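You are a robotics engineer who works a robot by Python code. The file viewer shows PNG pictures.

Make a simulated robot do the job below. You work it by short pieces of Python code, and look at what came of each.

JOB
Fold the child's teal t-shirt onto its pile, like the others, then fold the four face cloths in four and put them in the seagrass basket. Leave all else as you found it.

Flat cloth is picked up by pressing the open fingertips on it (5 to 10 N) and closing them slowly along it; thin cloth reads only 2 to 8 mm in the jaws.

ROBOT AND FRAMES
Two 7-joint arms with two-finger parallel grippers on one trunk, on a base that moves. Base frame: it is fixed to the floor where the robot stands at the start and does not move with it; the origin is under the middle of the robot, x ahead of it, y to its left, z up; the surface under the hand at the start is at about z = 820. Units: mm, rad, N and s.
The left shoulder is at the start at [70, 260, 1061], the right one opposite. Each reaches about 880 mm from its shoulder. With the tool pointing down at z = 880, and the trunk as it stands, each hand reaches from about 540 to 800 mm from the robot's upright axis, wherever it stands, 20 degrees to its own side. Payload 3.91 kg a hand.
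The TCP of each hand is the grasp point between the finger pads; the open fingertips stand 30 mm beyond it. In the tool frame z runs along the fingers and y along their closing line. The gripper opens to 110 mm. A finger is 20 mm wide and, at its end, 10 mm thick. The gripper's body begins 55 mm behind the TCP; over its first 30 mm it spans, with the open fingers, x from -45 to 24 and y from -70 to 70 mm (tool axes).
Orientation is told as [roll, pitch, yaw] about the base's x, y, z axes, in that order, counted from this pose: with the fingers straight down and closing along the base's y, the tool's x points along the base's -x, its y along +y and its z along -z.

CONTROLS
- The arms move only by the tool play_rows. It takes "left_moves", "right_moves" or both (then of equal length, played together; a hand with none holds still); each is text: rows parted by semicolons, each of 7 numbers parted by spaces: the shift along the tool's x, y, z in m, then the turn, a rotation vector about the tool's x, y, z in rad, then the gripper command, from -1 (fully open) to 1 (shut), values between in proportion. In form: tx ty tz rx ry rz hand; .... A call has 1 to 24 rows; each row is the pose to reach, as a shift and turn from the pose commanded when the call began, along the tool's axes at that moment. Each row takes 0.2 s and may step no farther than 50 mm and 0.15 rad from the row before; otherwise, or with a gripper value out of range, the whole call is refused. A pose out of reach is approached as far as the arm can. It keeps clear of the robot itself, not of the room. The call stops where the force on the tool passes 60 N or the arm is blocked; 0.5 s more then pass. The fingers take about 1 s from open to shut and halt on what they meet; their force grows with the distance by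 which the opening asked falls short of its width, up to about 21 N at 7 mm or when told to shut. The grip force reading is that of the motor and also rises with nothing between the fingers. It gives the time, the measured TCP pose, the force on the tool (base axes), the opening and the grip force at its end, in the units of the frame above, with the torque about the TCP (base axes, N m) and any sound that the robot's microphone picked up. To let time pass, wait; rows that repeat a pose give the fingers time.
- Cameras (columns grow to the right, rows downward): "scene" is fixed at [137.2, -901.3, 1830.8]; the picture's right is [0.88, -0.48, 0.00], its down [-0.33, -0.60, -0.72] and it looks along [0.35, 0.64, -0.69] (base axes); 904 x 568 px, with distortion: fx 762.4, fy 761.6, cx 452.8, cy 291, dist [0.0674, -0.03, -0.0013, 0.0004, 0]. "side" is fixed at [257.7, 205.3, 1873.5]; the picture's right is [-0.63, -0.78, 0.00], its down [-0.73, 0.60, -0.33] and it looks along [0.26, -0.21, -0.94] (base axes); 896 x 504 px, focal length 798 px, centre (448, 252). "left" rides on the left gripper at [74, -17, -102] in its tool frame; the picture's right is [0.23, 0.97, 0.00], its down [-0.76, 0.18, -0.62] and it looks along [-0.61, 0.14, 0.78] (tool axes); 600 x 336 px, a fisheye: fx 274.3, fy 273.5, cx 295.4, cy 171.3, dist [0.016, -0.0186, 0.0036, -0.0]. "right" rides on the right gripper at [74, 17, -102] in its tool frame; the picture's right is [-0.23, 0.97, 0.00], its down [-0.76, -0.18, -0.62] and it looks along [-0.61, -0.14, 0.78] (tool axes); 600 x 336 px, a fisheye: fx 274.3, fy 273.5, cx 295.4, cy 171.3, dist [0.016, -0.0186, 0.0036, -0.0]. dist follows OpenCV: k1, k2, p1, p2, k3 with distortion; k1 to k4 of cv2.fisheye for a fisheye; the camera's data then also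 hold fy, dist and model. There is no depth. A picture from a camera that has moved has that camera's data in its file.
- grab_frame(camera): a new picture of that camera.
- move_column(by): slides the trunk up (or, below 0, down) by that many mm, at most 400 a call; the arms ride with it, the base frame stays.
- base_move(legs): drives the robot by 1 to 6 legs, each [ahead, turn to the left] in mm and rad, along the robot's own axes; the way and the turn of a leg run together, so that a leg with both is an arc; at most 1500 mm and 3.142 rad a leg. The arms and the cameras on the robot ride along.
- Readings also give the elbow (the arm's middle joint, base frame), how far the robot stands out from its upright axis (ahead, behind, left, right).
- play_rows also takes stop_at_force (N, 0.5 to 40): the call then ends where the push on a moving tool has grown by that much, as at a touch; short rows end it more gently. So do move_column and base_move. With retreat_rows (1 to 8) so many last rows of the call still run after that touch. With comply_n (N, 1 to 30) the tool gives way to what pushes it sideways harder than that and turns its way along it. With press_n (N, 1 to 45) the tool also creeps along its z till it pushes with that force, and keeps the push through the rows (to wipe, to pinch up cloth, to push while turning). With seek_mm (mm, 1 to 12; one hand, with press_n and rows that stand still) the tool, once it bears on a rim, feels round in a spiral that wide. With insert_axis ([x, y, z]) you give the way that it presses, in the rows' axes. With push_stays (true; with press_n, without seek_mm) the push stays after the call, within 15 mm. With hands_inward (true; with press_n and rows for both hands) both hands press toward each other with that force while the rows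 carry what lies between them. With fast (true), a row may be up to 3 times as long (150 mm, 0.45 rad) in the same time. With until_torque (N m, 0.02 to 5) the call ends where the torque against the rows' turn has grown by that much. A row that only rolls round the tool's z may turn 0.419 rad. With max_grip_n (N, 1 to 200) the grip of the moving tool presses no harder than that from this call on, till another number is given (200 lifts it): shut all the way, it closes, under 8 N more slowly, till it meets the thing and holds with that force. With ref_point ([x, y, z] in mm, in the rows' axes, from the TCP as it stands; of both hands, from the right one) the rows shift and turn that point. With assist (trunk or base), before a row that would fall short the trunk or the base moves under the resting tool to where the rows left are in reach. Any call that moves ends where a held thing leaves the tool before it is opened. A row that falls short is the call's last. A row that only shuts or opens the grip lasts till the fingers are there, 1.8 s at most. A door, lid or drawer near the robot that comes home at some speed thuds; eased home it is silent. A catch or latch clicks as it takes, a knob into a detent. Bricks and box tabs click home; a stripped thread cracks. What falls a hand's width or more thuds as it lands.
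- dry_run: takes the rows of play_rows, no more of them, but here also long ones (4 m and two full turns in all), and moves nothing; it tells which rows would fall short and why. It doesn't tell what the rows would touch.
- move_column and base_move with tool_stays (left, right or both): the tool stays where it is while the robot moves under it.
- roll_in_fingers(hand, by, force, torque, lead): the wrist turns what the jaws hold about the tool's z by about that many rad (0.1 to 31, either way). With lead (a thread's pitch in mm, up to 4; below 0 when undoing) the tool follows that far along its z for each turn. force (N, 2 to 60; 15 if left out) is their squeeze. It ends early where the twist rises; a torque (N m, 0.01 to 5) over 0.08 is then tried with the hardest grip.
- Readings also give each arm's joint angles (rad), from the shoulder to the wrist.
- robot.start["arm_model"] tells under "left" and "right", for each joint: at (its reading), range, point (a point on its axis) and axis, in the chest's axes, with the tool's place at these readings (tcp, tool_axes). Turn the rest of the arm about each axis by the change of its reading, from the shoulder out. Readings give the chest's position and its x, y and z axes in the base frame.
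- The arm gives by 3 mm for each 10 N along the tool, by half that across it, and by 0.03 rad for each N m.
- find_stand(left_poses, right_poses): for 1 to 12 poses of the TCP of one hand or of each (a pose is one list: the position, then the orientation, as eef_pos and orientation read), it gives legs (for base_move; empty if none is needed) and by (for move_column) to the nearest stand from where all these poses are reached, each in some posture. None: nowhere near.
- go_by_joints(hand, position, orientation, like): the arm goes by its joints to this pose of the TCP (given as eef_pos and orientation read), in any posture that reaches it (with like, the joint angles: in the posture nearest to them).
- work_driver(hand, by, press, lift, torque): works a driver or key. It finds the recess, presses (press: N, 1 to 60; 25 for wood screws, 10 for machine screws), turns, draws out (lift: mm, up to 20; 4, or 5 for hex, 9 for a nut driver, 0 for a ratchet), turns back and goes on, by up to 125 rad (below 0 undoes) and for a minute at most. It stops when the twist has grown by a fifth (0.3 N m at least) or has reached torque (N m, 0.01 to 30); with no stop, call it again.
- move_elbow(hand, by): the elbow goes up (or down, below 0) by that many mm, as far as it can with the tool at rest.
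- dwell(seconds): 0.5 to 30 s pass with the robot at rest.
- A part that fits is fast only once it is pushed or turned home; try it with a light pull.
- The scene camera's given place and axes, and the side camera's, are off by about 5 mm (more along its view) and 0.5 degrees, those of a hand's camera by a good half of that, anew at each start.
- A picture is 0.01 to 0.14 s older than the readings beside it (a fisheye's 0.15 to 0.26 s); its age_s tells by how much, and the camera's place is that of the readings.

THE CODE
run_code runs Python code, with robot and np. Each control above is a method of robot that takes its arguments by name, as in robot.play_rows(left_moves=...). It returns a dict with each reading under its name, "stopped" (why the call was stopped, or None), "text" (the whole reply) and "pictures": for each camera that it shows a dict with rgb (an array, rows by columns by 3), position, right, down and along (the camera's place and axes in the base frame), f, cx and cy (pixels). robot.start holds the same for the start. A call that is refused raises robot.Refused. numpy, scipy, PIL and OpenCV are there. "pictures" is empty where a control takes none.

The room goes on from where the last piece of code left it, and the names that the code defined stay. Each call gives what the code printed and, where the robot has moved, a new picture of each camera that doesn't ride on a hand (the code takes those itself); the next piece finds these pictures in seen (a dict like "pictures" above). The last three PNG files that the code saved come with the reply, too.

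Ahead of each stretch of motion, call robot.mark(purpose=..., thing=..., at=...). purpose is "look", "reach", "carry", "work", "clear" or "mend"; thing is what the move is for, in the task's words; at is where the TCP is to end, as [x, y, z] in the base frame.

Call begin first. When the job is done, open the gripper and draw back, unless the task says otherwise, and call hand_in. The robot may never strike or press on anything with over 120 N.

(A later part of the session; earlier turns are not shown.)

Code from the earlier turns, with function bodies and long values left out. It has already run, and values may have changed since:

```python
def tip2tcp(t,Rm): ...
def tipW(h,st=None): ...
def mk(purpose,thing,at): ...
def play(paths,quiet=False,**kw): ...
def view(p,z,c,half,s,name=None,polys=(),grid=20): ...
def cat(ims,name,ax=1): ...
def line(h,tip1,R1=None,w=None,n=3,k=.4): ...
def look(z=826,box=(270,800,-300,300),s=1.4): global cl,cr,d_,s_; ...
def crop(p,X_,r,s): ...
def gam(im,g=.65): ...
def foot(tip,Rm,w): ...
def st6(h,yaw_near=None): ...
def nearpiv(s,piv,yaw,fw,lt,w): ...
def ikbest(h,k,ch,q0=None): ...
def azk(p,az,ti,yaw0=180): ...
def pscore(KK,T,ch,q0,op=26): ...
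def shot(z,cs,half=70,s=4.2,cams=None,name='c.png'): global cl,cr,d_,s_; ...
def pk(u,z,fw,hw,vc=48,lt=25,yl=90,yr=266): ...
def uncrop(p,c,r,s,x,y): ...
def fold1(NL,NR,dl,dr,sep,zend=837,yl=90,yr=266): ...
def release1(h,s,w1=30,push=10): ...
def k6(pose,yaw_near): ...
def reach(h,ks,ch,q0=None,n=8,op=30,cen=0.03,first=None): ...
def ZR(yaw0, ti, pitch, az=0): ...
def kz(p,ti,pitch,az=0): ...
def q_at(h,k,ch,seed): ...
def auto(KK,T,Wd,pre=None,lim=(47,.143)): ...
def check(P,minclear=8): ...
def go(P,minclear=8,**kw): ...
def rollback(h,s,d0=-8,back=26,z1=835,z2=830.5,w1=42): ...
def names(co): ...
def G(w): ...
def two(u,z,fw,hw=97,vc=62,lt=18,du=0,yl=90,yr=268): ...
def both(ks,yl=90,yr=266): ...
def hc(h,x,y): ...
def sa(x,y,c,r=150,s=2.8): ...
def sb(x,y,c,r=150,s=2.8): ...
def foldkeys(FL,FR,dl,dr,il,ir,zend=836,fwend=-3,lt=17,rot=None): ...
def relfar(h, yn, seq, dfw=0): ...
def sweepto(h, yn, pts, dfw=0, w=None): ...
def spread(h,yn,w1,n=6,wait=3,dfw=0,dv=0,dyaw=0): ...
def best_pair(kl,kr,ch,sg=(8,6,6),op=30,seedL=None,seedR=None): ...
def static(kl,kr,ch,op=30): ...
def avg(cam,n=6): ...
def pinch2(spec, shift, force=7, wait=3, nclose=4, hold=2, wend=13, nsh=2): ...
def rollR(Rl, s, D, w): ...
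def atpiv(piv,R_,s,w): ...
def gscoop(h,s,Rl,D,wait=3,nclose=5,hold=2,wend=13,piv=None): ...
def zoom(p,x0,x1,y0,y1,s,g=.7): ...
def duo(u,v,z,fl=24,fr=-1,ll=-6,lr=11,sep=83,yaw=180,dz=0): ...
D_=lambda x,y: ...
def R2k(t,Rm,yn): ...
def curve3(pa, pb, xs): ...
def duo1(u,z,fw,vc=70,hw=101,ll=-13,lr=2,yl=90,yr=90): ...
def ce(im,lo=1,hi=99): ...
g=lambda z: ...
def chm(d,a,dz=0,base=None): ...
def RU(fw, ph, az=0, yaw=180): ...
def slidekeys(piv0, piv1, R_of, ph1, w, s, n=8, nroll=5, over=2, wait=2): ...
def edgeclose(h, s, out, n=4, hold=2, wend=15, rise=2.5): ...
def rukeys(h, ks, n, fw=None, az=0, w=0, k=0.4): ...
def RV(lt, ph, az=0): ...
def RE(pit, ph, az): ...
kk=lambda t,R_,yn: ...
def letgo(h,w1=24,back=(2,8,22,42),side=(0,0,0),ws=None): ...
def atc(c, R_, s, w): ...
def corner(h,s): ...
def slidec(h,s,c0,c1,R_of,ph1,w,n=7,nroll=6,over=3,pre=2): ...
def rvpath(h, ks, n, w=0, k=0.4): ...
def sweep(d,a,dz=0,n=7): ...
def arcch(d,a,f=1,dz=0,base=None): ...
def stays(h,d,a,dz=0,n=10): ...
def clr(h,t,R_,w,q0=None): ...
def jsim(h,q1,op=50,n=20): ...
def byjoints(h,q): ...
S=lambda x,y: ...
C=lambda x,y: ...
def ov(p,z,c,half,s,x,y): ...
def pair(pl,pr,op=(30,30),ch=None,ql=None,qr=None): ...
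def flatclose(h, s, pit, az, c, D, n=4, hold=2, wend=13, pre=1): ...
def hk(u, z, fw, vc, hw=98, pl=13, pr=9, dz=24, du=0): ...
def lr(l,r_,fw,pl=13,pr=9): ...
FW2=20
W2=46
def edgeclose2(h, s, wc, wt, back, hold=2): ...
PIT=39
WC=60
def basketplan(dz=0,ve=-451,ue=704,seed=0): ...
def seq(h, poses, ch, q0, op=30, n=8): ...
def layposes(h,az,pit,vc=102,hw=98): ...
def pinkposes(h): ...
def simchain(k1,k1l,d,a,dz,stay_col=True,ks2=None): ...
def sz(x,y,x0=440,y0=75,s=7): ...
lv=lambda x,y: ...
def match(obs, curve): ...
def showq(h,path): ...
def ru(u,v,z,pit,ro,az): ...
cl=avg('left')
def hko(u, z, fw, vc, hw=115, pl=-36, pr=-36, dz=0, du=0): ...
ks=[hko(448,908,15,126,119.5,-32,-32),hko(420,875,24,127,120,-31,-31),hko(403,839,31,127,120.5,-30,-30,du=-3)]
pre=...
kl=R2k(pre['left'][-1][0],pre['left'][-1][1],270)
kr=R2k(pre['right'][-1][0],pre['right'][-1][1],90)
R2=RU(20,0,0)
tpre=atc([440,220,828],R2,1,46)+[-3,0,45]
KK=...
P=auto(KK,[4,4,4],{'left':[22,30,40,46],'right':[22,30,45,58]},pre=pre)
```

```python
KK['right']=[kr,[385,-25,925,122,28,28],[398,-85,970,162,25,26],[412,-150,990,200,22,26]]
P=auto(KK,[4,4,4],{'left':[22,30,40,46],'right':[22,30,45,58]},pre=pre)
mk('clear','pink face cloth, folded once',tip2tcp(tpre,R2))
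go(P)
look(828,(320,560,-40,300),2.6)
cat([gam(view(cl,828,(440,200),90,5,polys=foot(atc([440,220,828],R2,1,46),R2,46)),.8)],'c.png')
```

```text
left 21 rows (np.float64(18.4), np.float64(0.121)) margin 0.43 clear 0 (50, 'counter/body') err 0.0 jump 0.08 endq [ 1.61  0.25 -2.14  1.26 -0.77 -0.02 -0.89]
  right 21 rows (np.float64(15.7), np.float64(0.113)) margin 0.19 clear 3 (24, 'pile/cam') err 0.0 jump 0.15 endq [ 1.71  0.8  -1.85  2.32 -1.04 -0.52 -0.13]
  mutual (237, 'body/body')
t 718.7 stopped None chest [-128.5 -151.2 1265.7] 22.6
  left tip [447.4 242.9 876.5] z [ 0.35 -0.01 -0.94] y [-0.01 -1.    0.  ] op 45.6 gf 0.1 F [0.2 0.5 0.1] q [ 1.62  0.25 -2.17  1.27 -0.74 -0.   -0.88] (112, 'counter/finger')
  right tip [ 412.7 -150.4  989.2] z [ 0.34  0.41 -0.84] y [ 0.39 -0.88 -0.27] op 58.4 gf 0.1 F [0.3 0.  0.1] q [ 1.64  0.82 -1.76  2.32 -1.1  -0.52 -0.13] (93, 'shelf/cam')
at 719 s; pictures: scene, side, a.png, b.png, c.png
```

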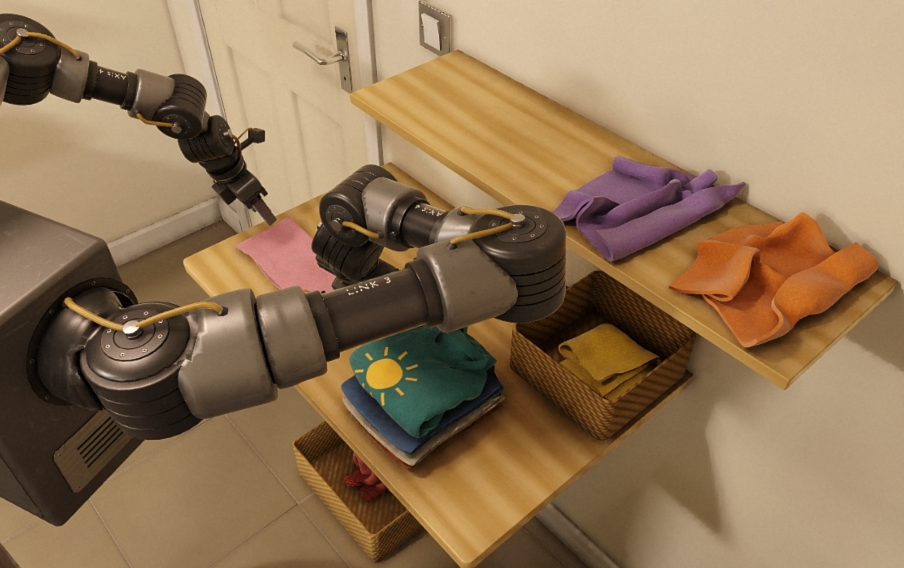

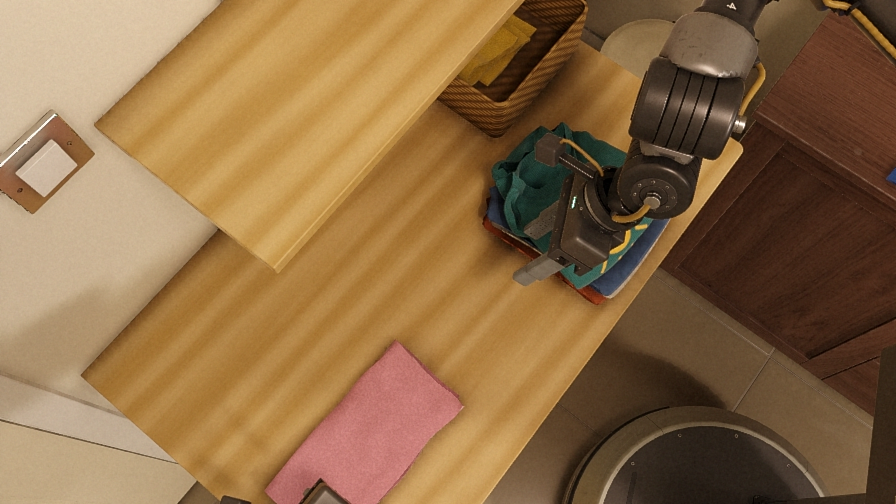

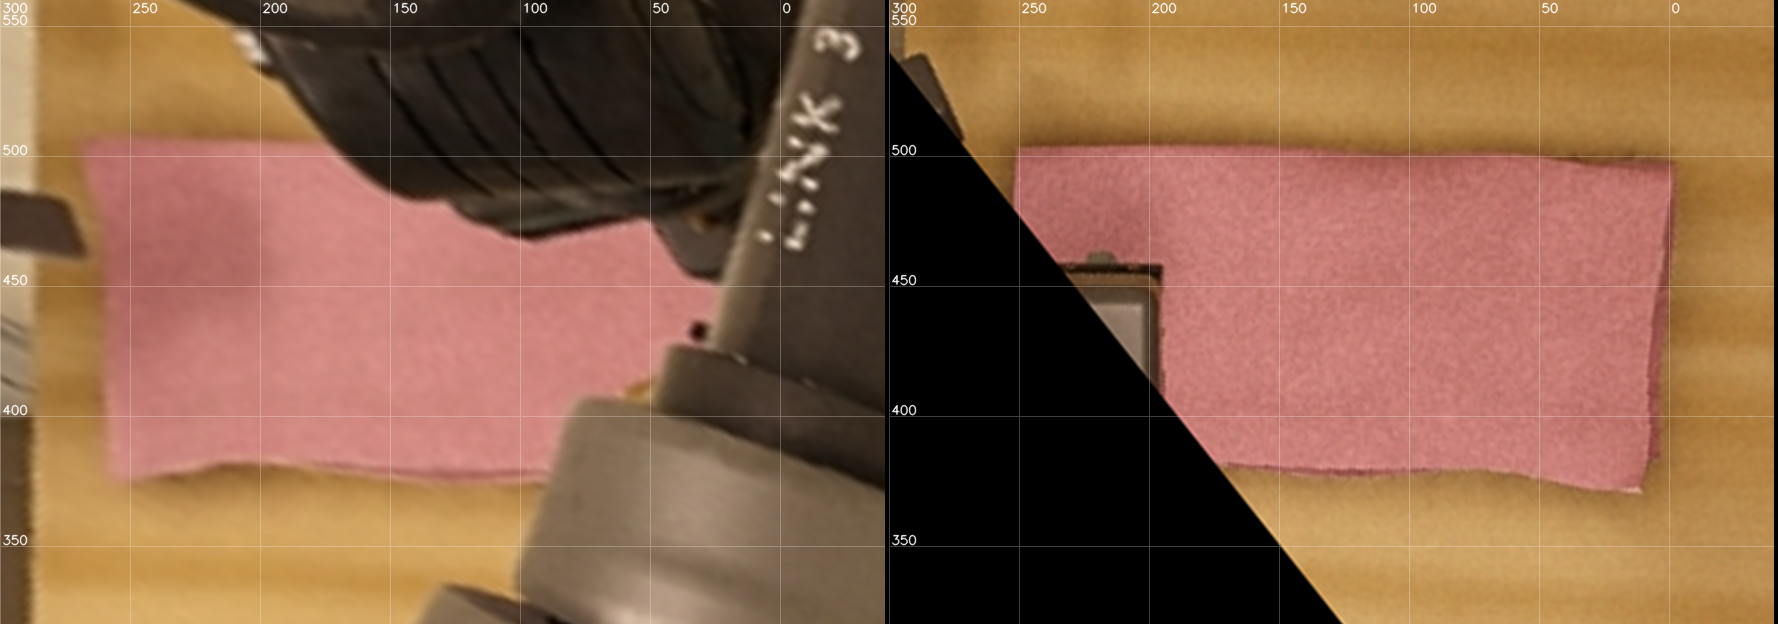

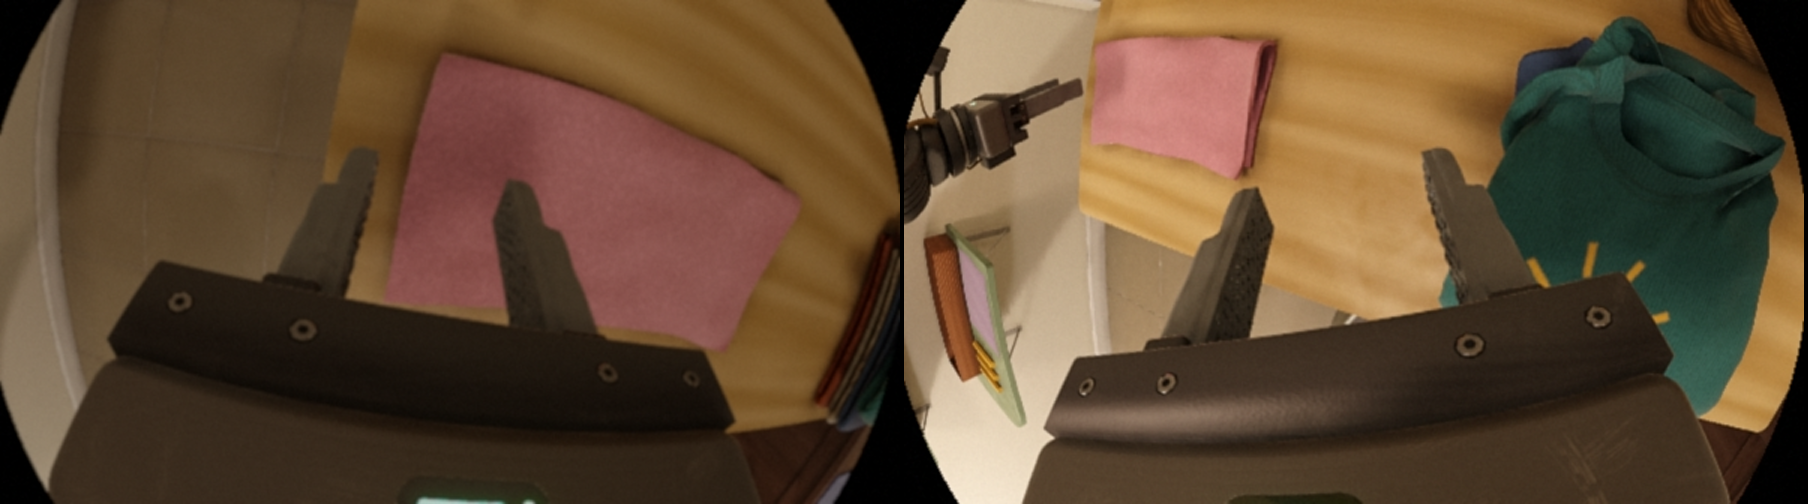

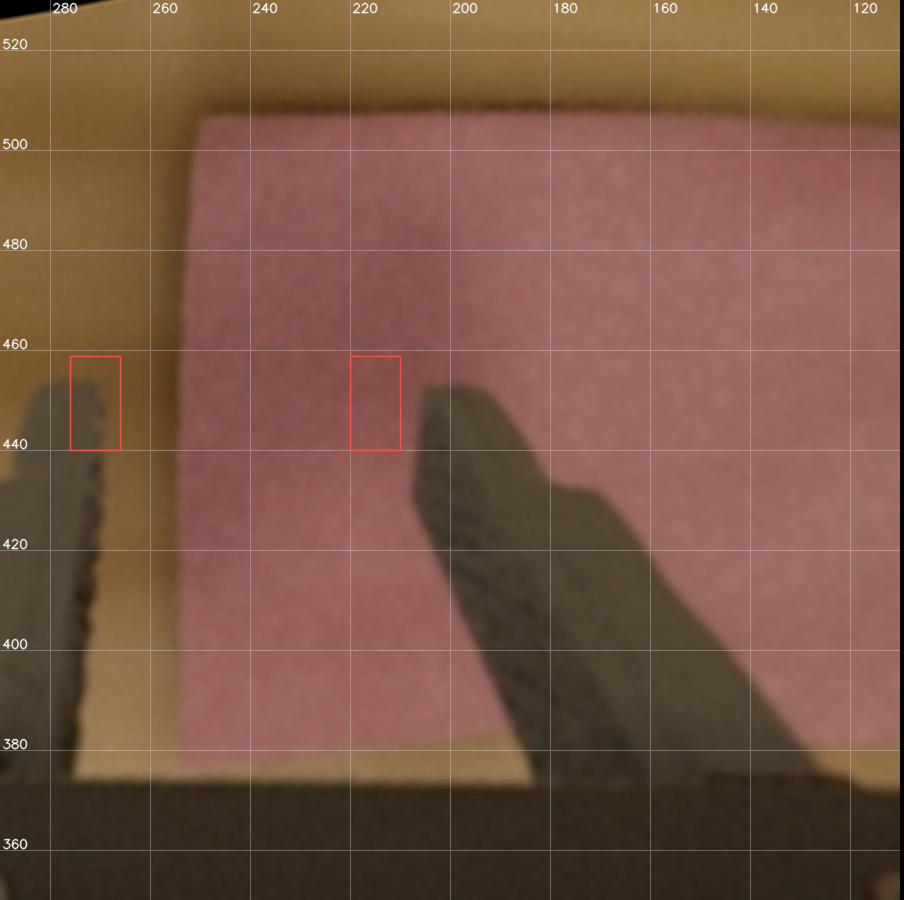

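```python
U2=440
mk('work','pink face cloth, second fold',(445,300,850))
go({'left':line('left',atc([U2,220,831],R2,1,46),R2,46,n=3)})
p=slidec('left',+1,[U2,220,828],[U2,290,826.5],lambda ph:RU(20,ph,0),-39,46,n=6,nroll=5,over=2,pre=1)
go({'left':p},press_n=3)
print(corner('left',1),corner('left',-1))
look(828,(320,560,20,360),2.6)
```

```text
left 3 rows (np.float64(16.5), np.float64(0.004)) margin 0.38 clear 2 (70, 'counter/finger') err 0.0 jump 0.04 endq [ 1.54  0.22 -2.18  1.17 -0.7  -0.01 -0.92]
  mutual (311, 'w5/body')
t 719.7 stopped None chest [-128.4 -150.9 1266.6] 22.6
  left tip [449.2 242.4 834.4] z [ 0.34  0.   -0.94] y [ 0. -1. -0.] op 45.6 gf 0.1 F [-0.   0.3  0.1] q [ 1.52  0.22 -2.13  1.16 -0.74 -0.04 -0.95] (71, 'counter/finger')
  right tip [ 412.6 -150.1  989.1] z [ 0.34  0.41 -0.84] y [ 0.39 -0.88 -0.27] op 58.4 gf 0.0 F [0.4 0.  0.1] q [ 1.64  0.82 -1.76  2.32 -1.1  -0.53 -0.13] (93, 'shelf/cam')
  left 11 rows (np.float64(16.8), np.float64(0.136)) margin 0.2 clear 10 (63, 'counter/finger') err 1.7 jump 0.52 endq [ 1.2   0.21 -2.29  0.23 -0.    1.14 -0.72]
  mutual (311, 'w5/body')
Traceback (most recent call last):
  File "code404", line 5, in <module>
    go({'left':p},press_n=3)
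    ~~^^^^^^^^^^^^^^^^^^^^^^
  File "code196", line 26, in go
    assert check(P,minclear),'check failed'
           ~~~~~^^^^^^^^^^^^
AssertionError: check failed
at 720 s; pictures: scene, side
```

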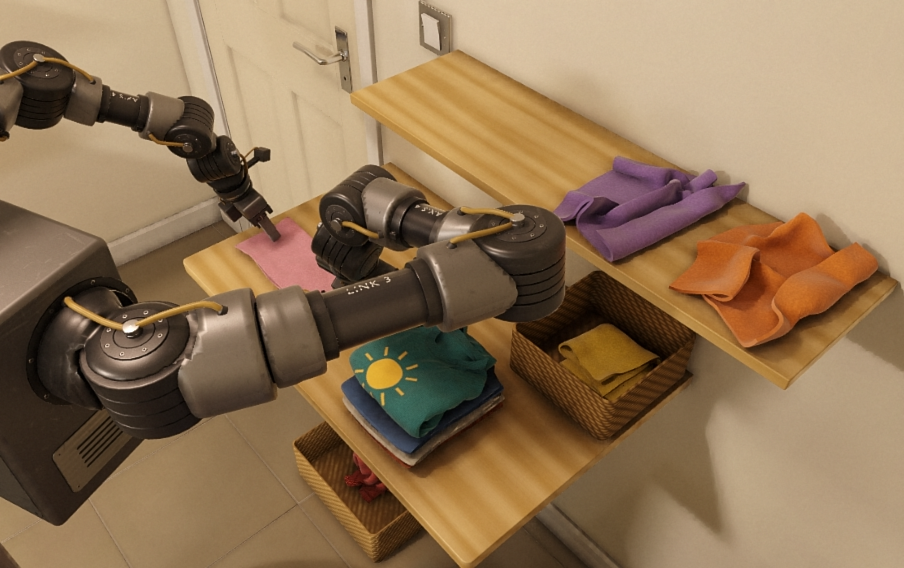

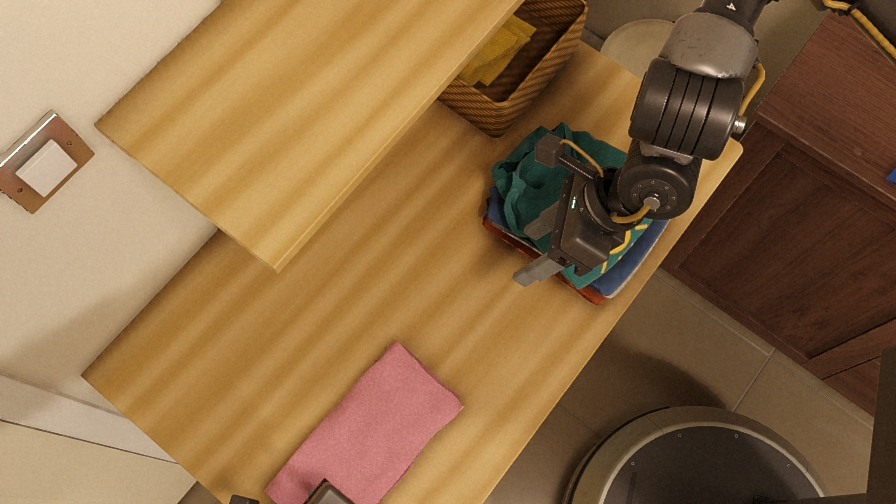

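```python
for pit,u1 in ((26,440),(28,438),(30,438)):
    p=slidec('left',+1,[U2,220,828],[u1,290,826.5],lambda ph:RU(pit,ph,0),-39,46,n=6,nroll=5,over=2,pre=2); check({'left':p})
```

```text
left 12 rows (np.float64(16.8), np.float64(0.136)) margin 0.44 clear 11 (62, 'counter/finger') err 0.0 jump 0.23 endq [ 1.24  0.34 -1.98  0.52 -0.38  0.86 -1.11]
  mutual (316, 'w5/body')
  left 12 rows (np.float64(16.7), np.float64(0.136)) margin 0.44 clear 11 (62, 'counter/finger') err 0.0 jump 0.21 endq [ 1.24  0.4  -1.95  0.64 -0.34  0.77 -1.1 ]
  mutual (317, 'w6/body')
  left 12 rows (np.float64(16.7), np.float64(0.136)) margin 0.44 clear 11 (61, 'counter/finger') err 0.0 jump 0.2 endq [ 1.24  0.43 -1.93  0.71 -0.3   0.71 -1.08]
  mutual (317, 'w6/body')
at 720 s; pictures: none, as the robot has not moved
```

```python
FW2=26
p=slidec('left',+1,[U2-1,220,828],[U2-1,290,826.5],lambda ph:RU(FW2,ph,0),-39,46,n=6,nroll=5,over=2,pre=2)
go({'left':p},press_n=3)
print(corner('left',1),corner('left',-1))
look(828,(320,560,20,360),2.6)
```

```text
left 12 rows (np.float64(16.8), np.float64(0.136)) margin 0.44 clear 11 (62, 'counter/finger') err 0.0 jump 0.23 endq [ 1.24  0.35 -1.97  0.54 -0.38  0.85 -1.11]
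  mutual (316, 'w5/body')
t 722.7 stopped None chest [-128.6 -151.5 1266.6] 22.6
  left tip [448.2 312.6 815. ] z [ 0.44 -0.57 -0.7 ] y [ 0.   -0.78  0.63] op 45.8 gf 0.0 F [1.4 1.9 2.7] q [ 1.24  0.34 -1.99  0.52 -0.36  0.87 -1.09] (62, 'counter/finger')
  right tip [ 412.5 -150.6  989.3] z [ 0.34  0.41 -0.84] y [ 0.39 -0.88 -0.27] op 58.4 gf 0.0 F [0.3 0.  0.4] q [ 1.64  0.82 -1.76  2.32 -1.1  -0.53 -0.13] (93, 'shelf/cam')
[439.23 292.09 826.01] [439.17 327.64 797.13]
at 723 s; pictures: scene, side, a.png, b.png
```

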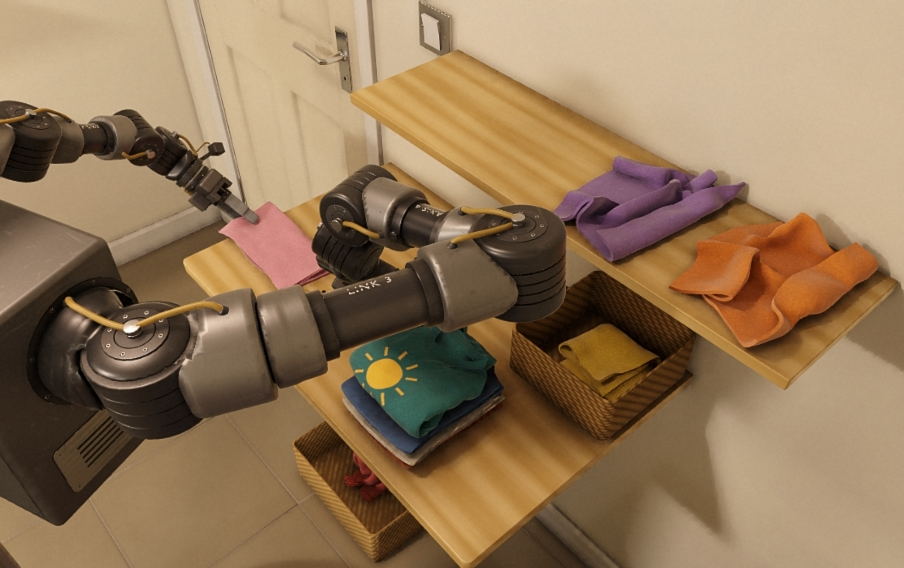

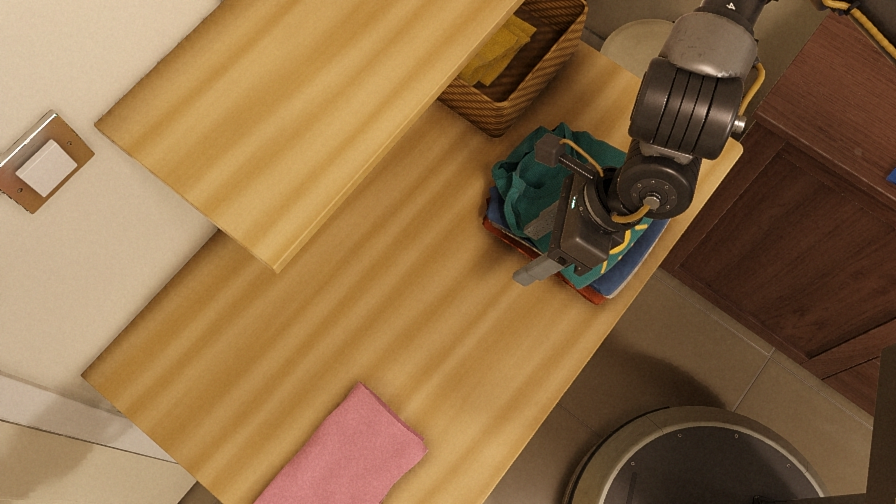

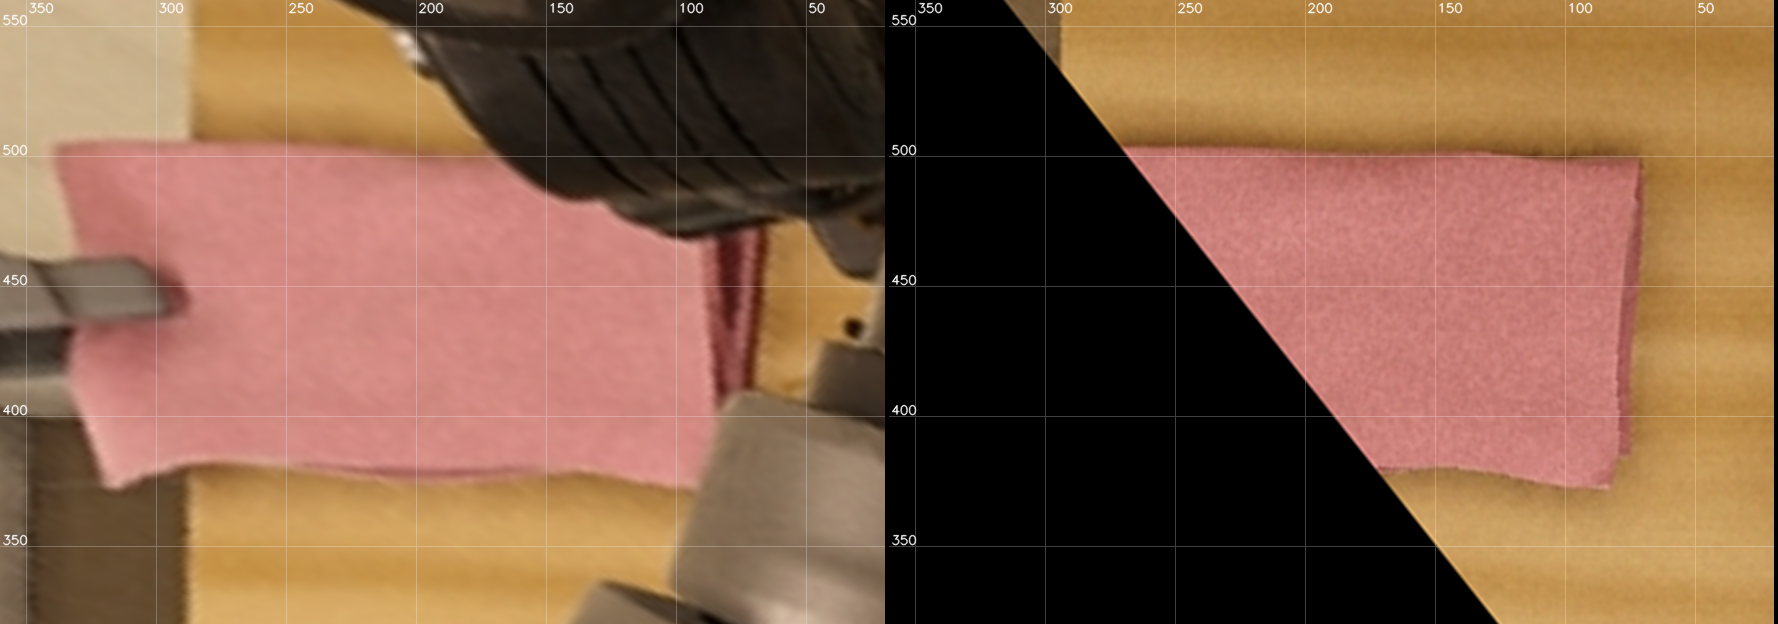

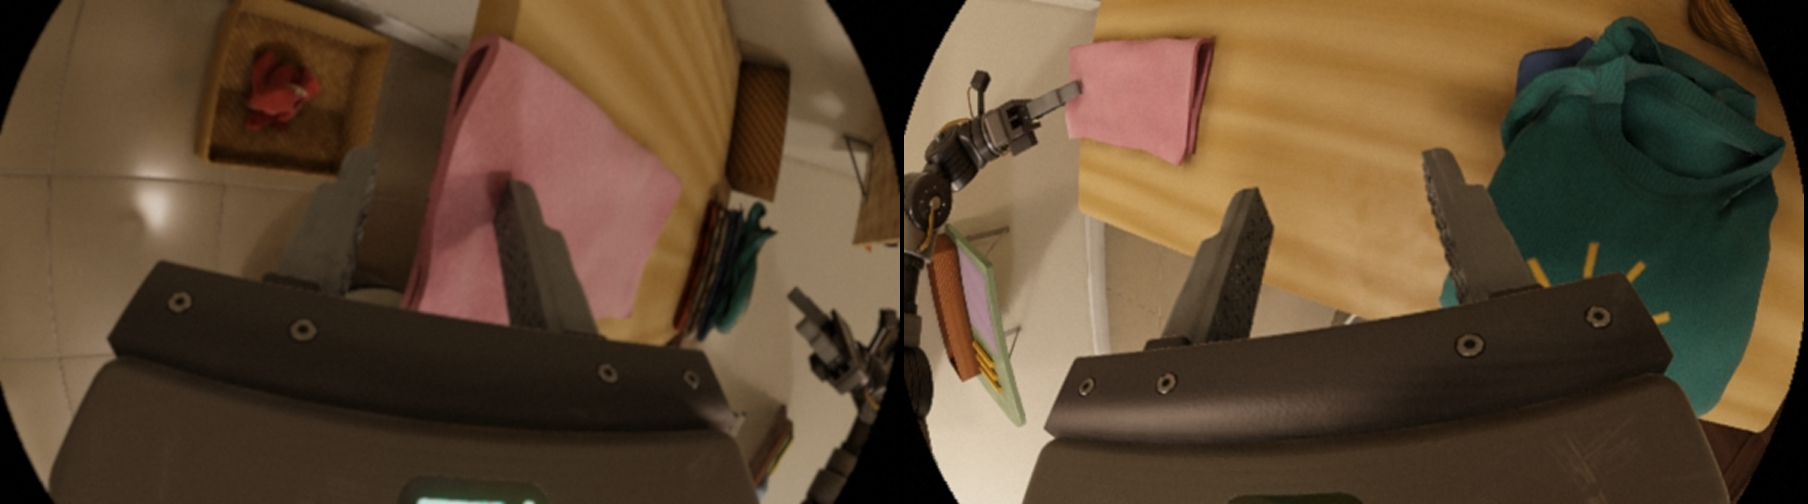

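```python
play({'left':edgeclose2('left',+1,28,6,9)})
cl=avg('left'); s_=avg('scene'); tt=tipW('left')
cat([gam(crop(s_,tt,45,7)),gam(crop(cl,tt,110,3))],'a.png')
```

```text
t 724.2 stopped None chest [-128.4 -151.5 1266.5] 22.6
  left tip [443.8 301.3 833.3] z [ 0.44 -0.57 -0.7 ] y [ 0.   -0.77  0.63] op 6.4 gf 7.5 F [1.3 1.5 0.9] q [ 1.29  0.43 -1.94  0.73 -0.4   0.74 -1.09] (69, 'counter/finger')
  right tip [ 412.6 -150.6  989.2] z [ 0.34  0.41 -0.84] y [ 0.39 -0.88 -0.27] op 58.4 gf 0.1 F [ 0.4 -0.2  0.1] q [ 1.64  0.82 -1.76  2.32 -1.1  -0.53 -0.13] (93, 'shelf/cam')
at 724 s; pictures: scene, side, a.png
```

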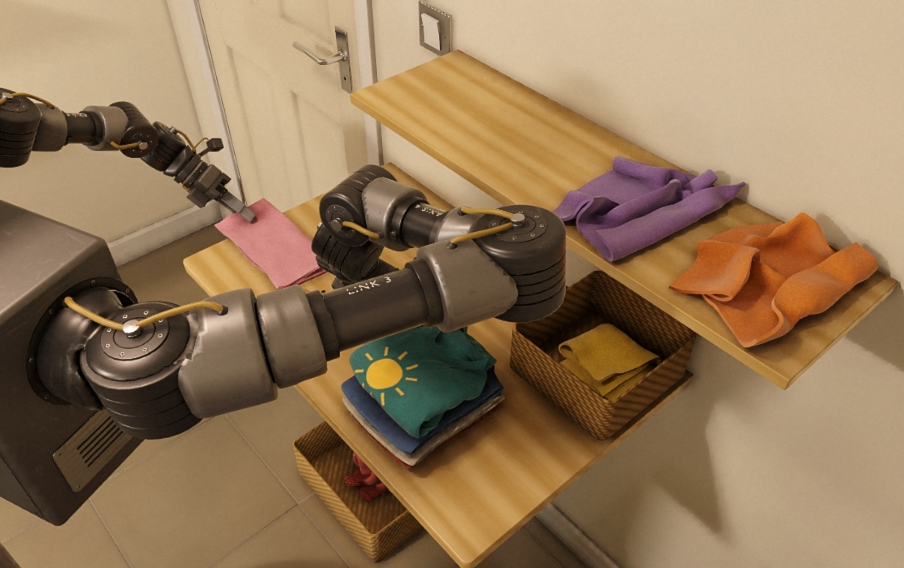

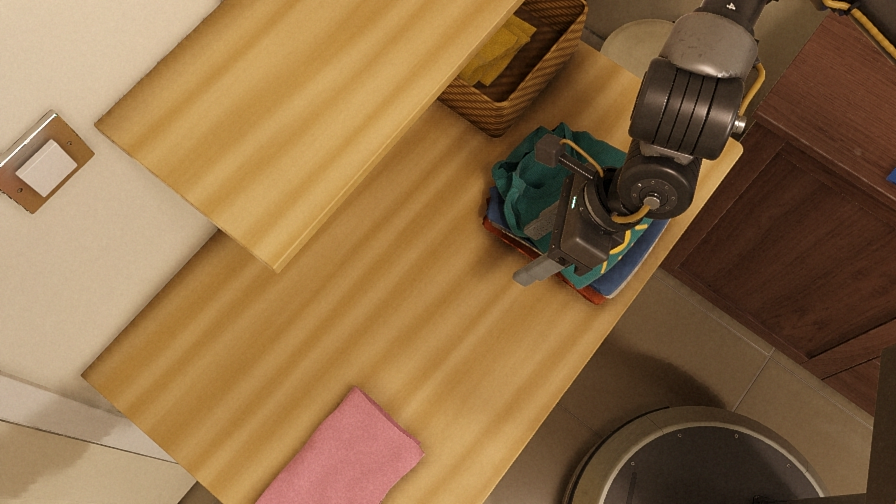

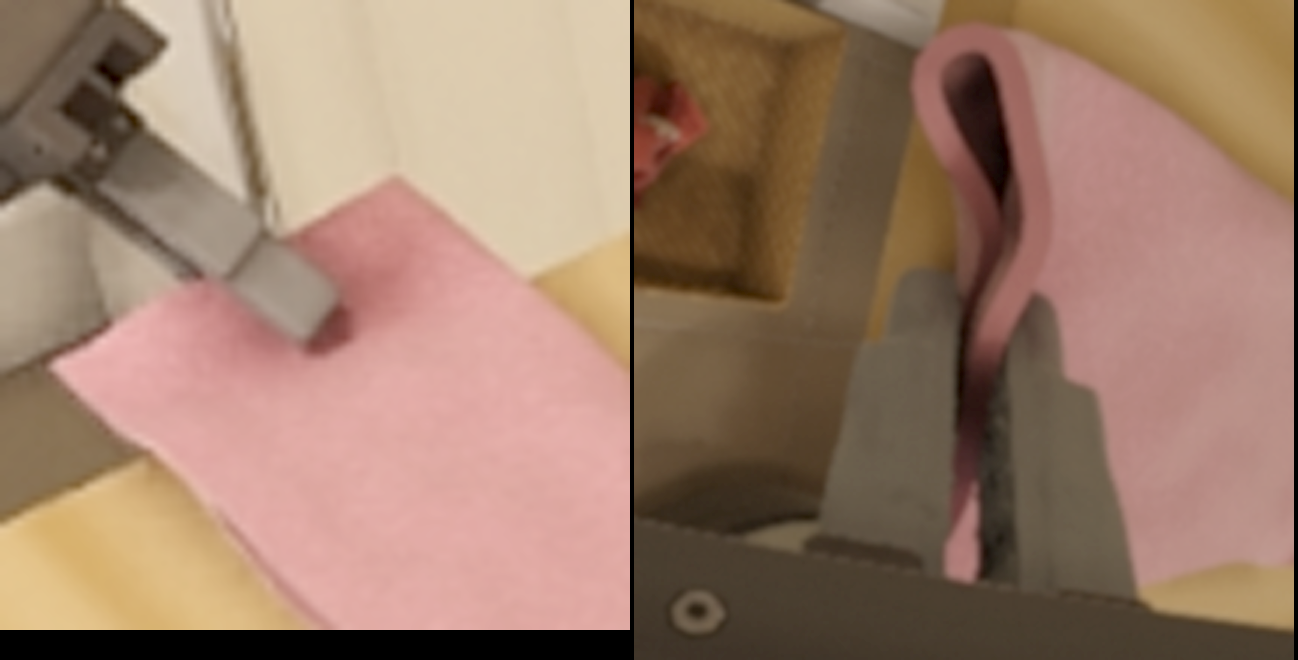

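```python
u0=444
p=rukeys('left',[(u0,290,866,-34),(u0+1,260,908,-19),(u0+2,213,926,-2),(u0+3,167,913,13),(u0+4,133,882,25),(u0+5,111,848,30)],16)
go({'left':p})
look(830,(320,560,20,300),3)
```

```text
left 16 rows (np.float64(20.2), np.float64(0.096)) margin 0.13 clear 15 (54, 'counter/body') err 0.0 jump 0.13 endq [ 1.48 -0.27 -2.2   1.12 -1.19 -0.48 -0.58]
  mutual (67, 'w5/body')
t 727.8 stopped None chest [-128.3 -151.7 1265. ] 22.6
  left tip [449.7 110.6 847.8] z [ 0.44  0.45 -0.78] y [-0.   -0.87 -0.5 ] op 6.4 gf 6.8 F [-0.5 -0.2 -0.4] q [ 1.46 -0.26 -2.15  1.11 -1.22 -0.52 -0.62] (54, 'counter/body')
  right tip [ 412.6 -150.8  989. ] z [ 0.34  0.41 -0.84] y [ 0.39 -0.88 -0.27] op 58.4 gf 0.1 F [ 0.5 -0.1 -0.2] q [ 1.64  0.82 -1.76  2.32 -1.1  -0.52 -0.12] (93, 'shelf/cam')
at 728 s; pictures: scene, side, a.png, b.png
```

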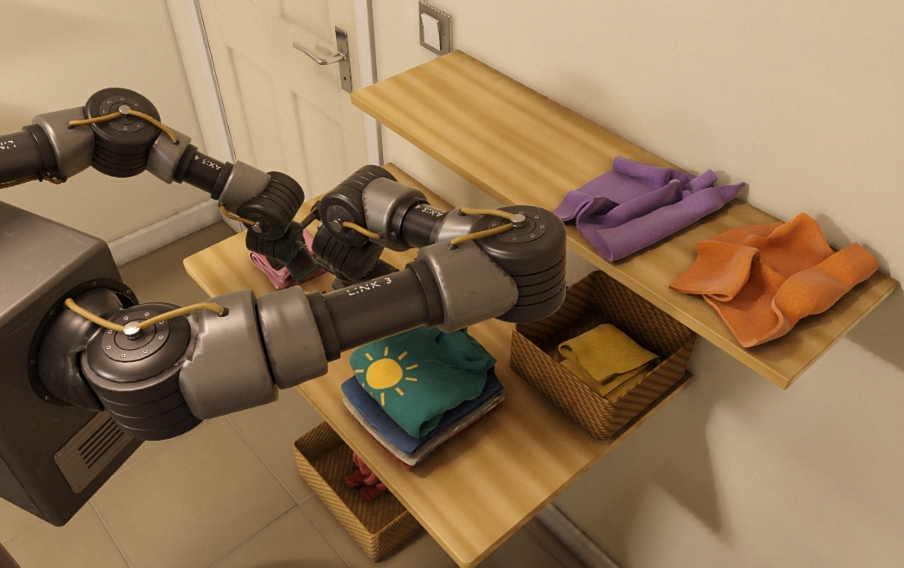

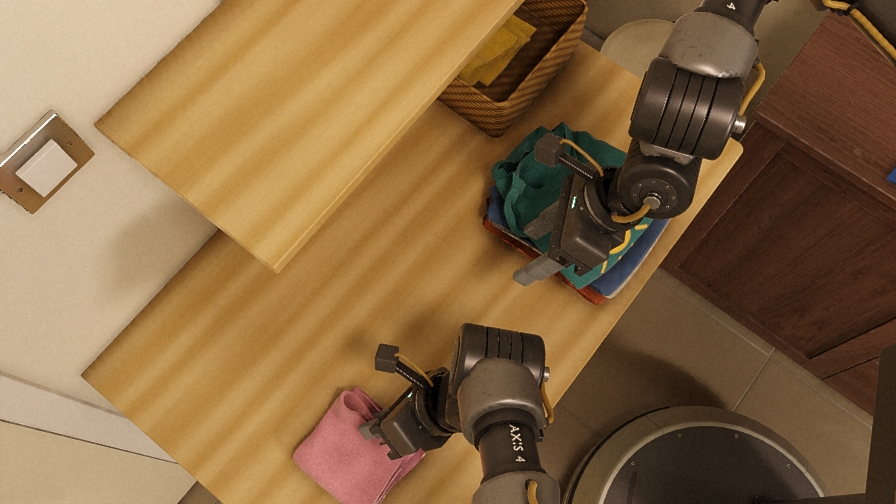

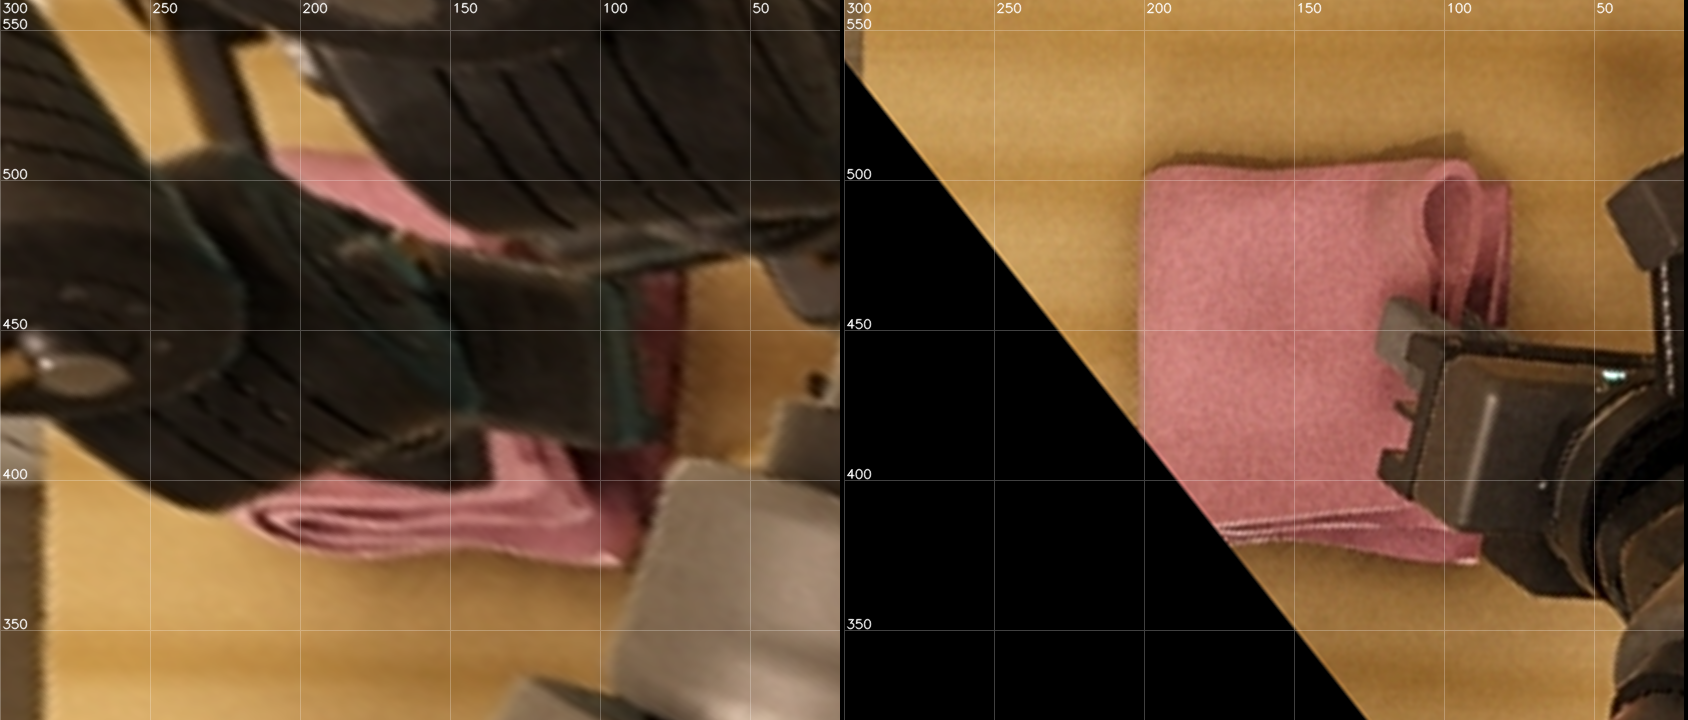

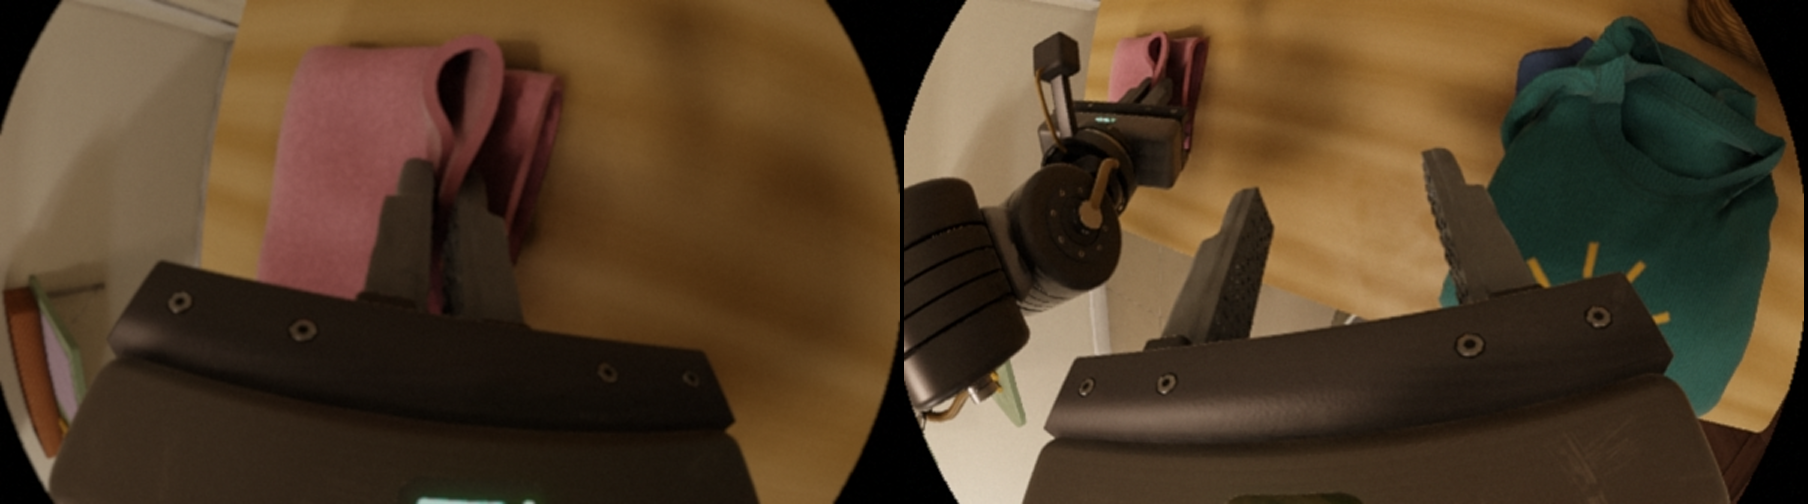

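```python
pre={'left':letgo('left',side=(6,-12,-4))}
kl=R2k(pre['left'][-1][0],pre['left'][-1][1],180); print(kl.round())
KK={'left':[kl,[425,105,960,182,28,22],[412,190,1075,190,34,16],[400,262,1170,200,40,14]]}
P=auto(KK,[3,4,4],[24,30,36,40],pre=pre)
mk('clear','pink face cloth, folded in four',(385,255,1190))
go(P)
look(838,(320,560,20,300),3)
```

```text
[437.  80. 876. 173.  29.  30.]
  left 15 rows (np.float64(38.4), np.float64(0.084)) margin 0.1 clear 0 (55, 'counter/body') err 0.0 jump 0.12 endq [ 2.08  0.51 -1.85  1.88 -1.19 -0.27 -0.26]
  mutual (42, 'w5/body')
t 731.4 stopped None chest [-128.6 -151.2 1266. ] 22.6
  left tip [ 399.2  262.8 1169.8] z [ 0.63  0.19 -0.75] y [ 0.33 -0.94  0.04] op 39.5 gf 0.0 F [ 0.2  0.3 -0.2] q [ 2.12  0.49 -1.92  1.89 -1.13 -0.26 -0.24] (232, 'shelf/body')
  right tip [ 412.4 -150.4  989.2] z [ 0.34  0.41 -0.84] y [ 0.39 -0.88 -0.27] op 58.4 gf 0.0 F [ 0.1 -0.1  0. ] q [ 1.64  0.82 -1.76  2.32 -1.1  -0.53 -0.13] (93, 'shelf/cam')
at 731 s; pictures: scene, side, a.png, b.png
```

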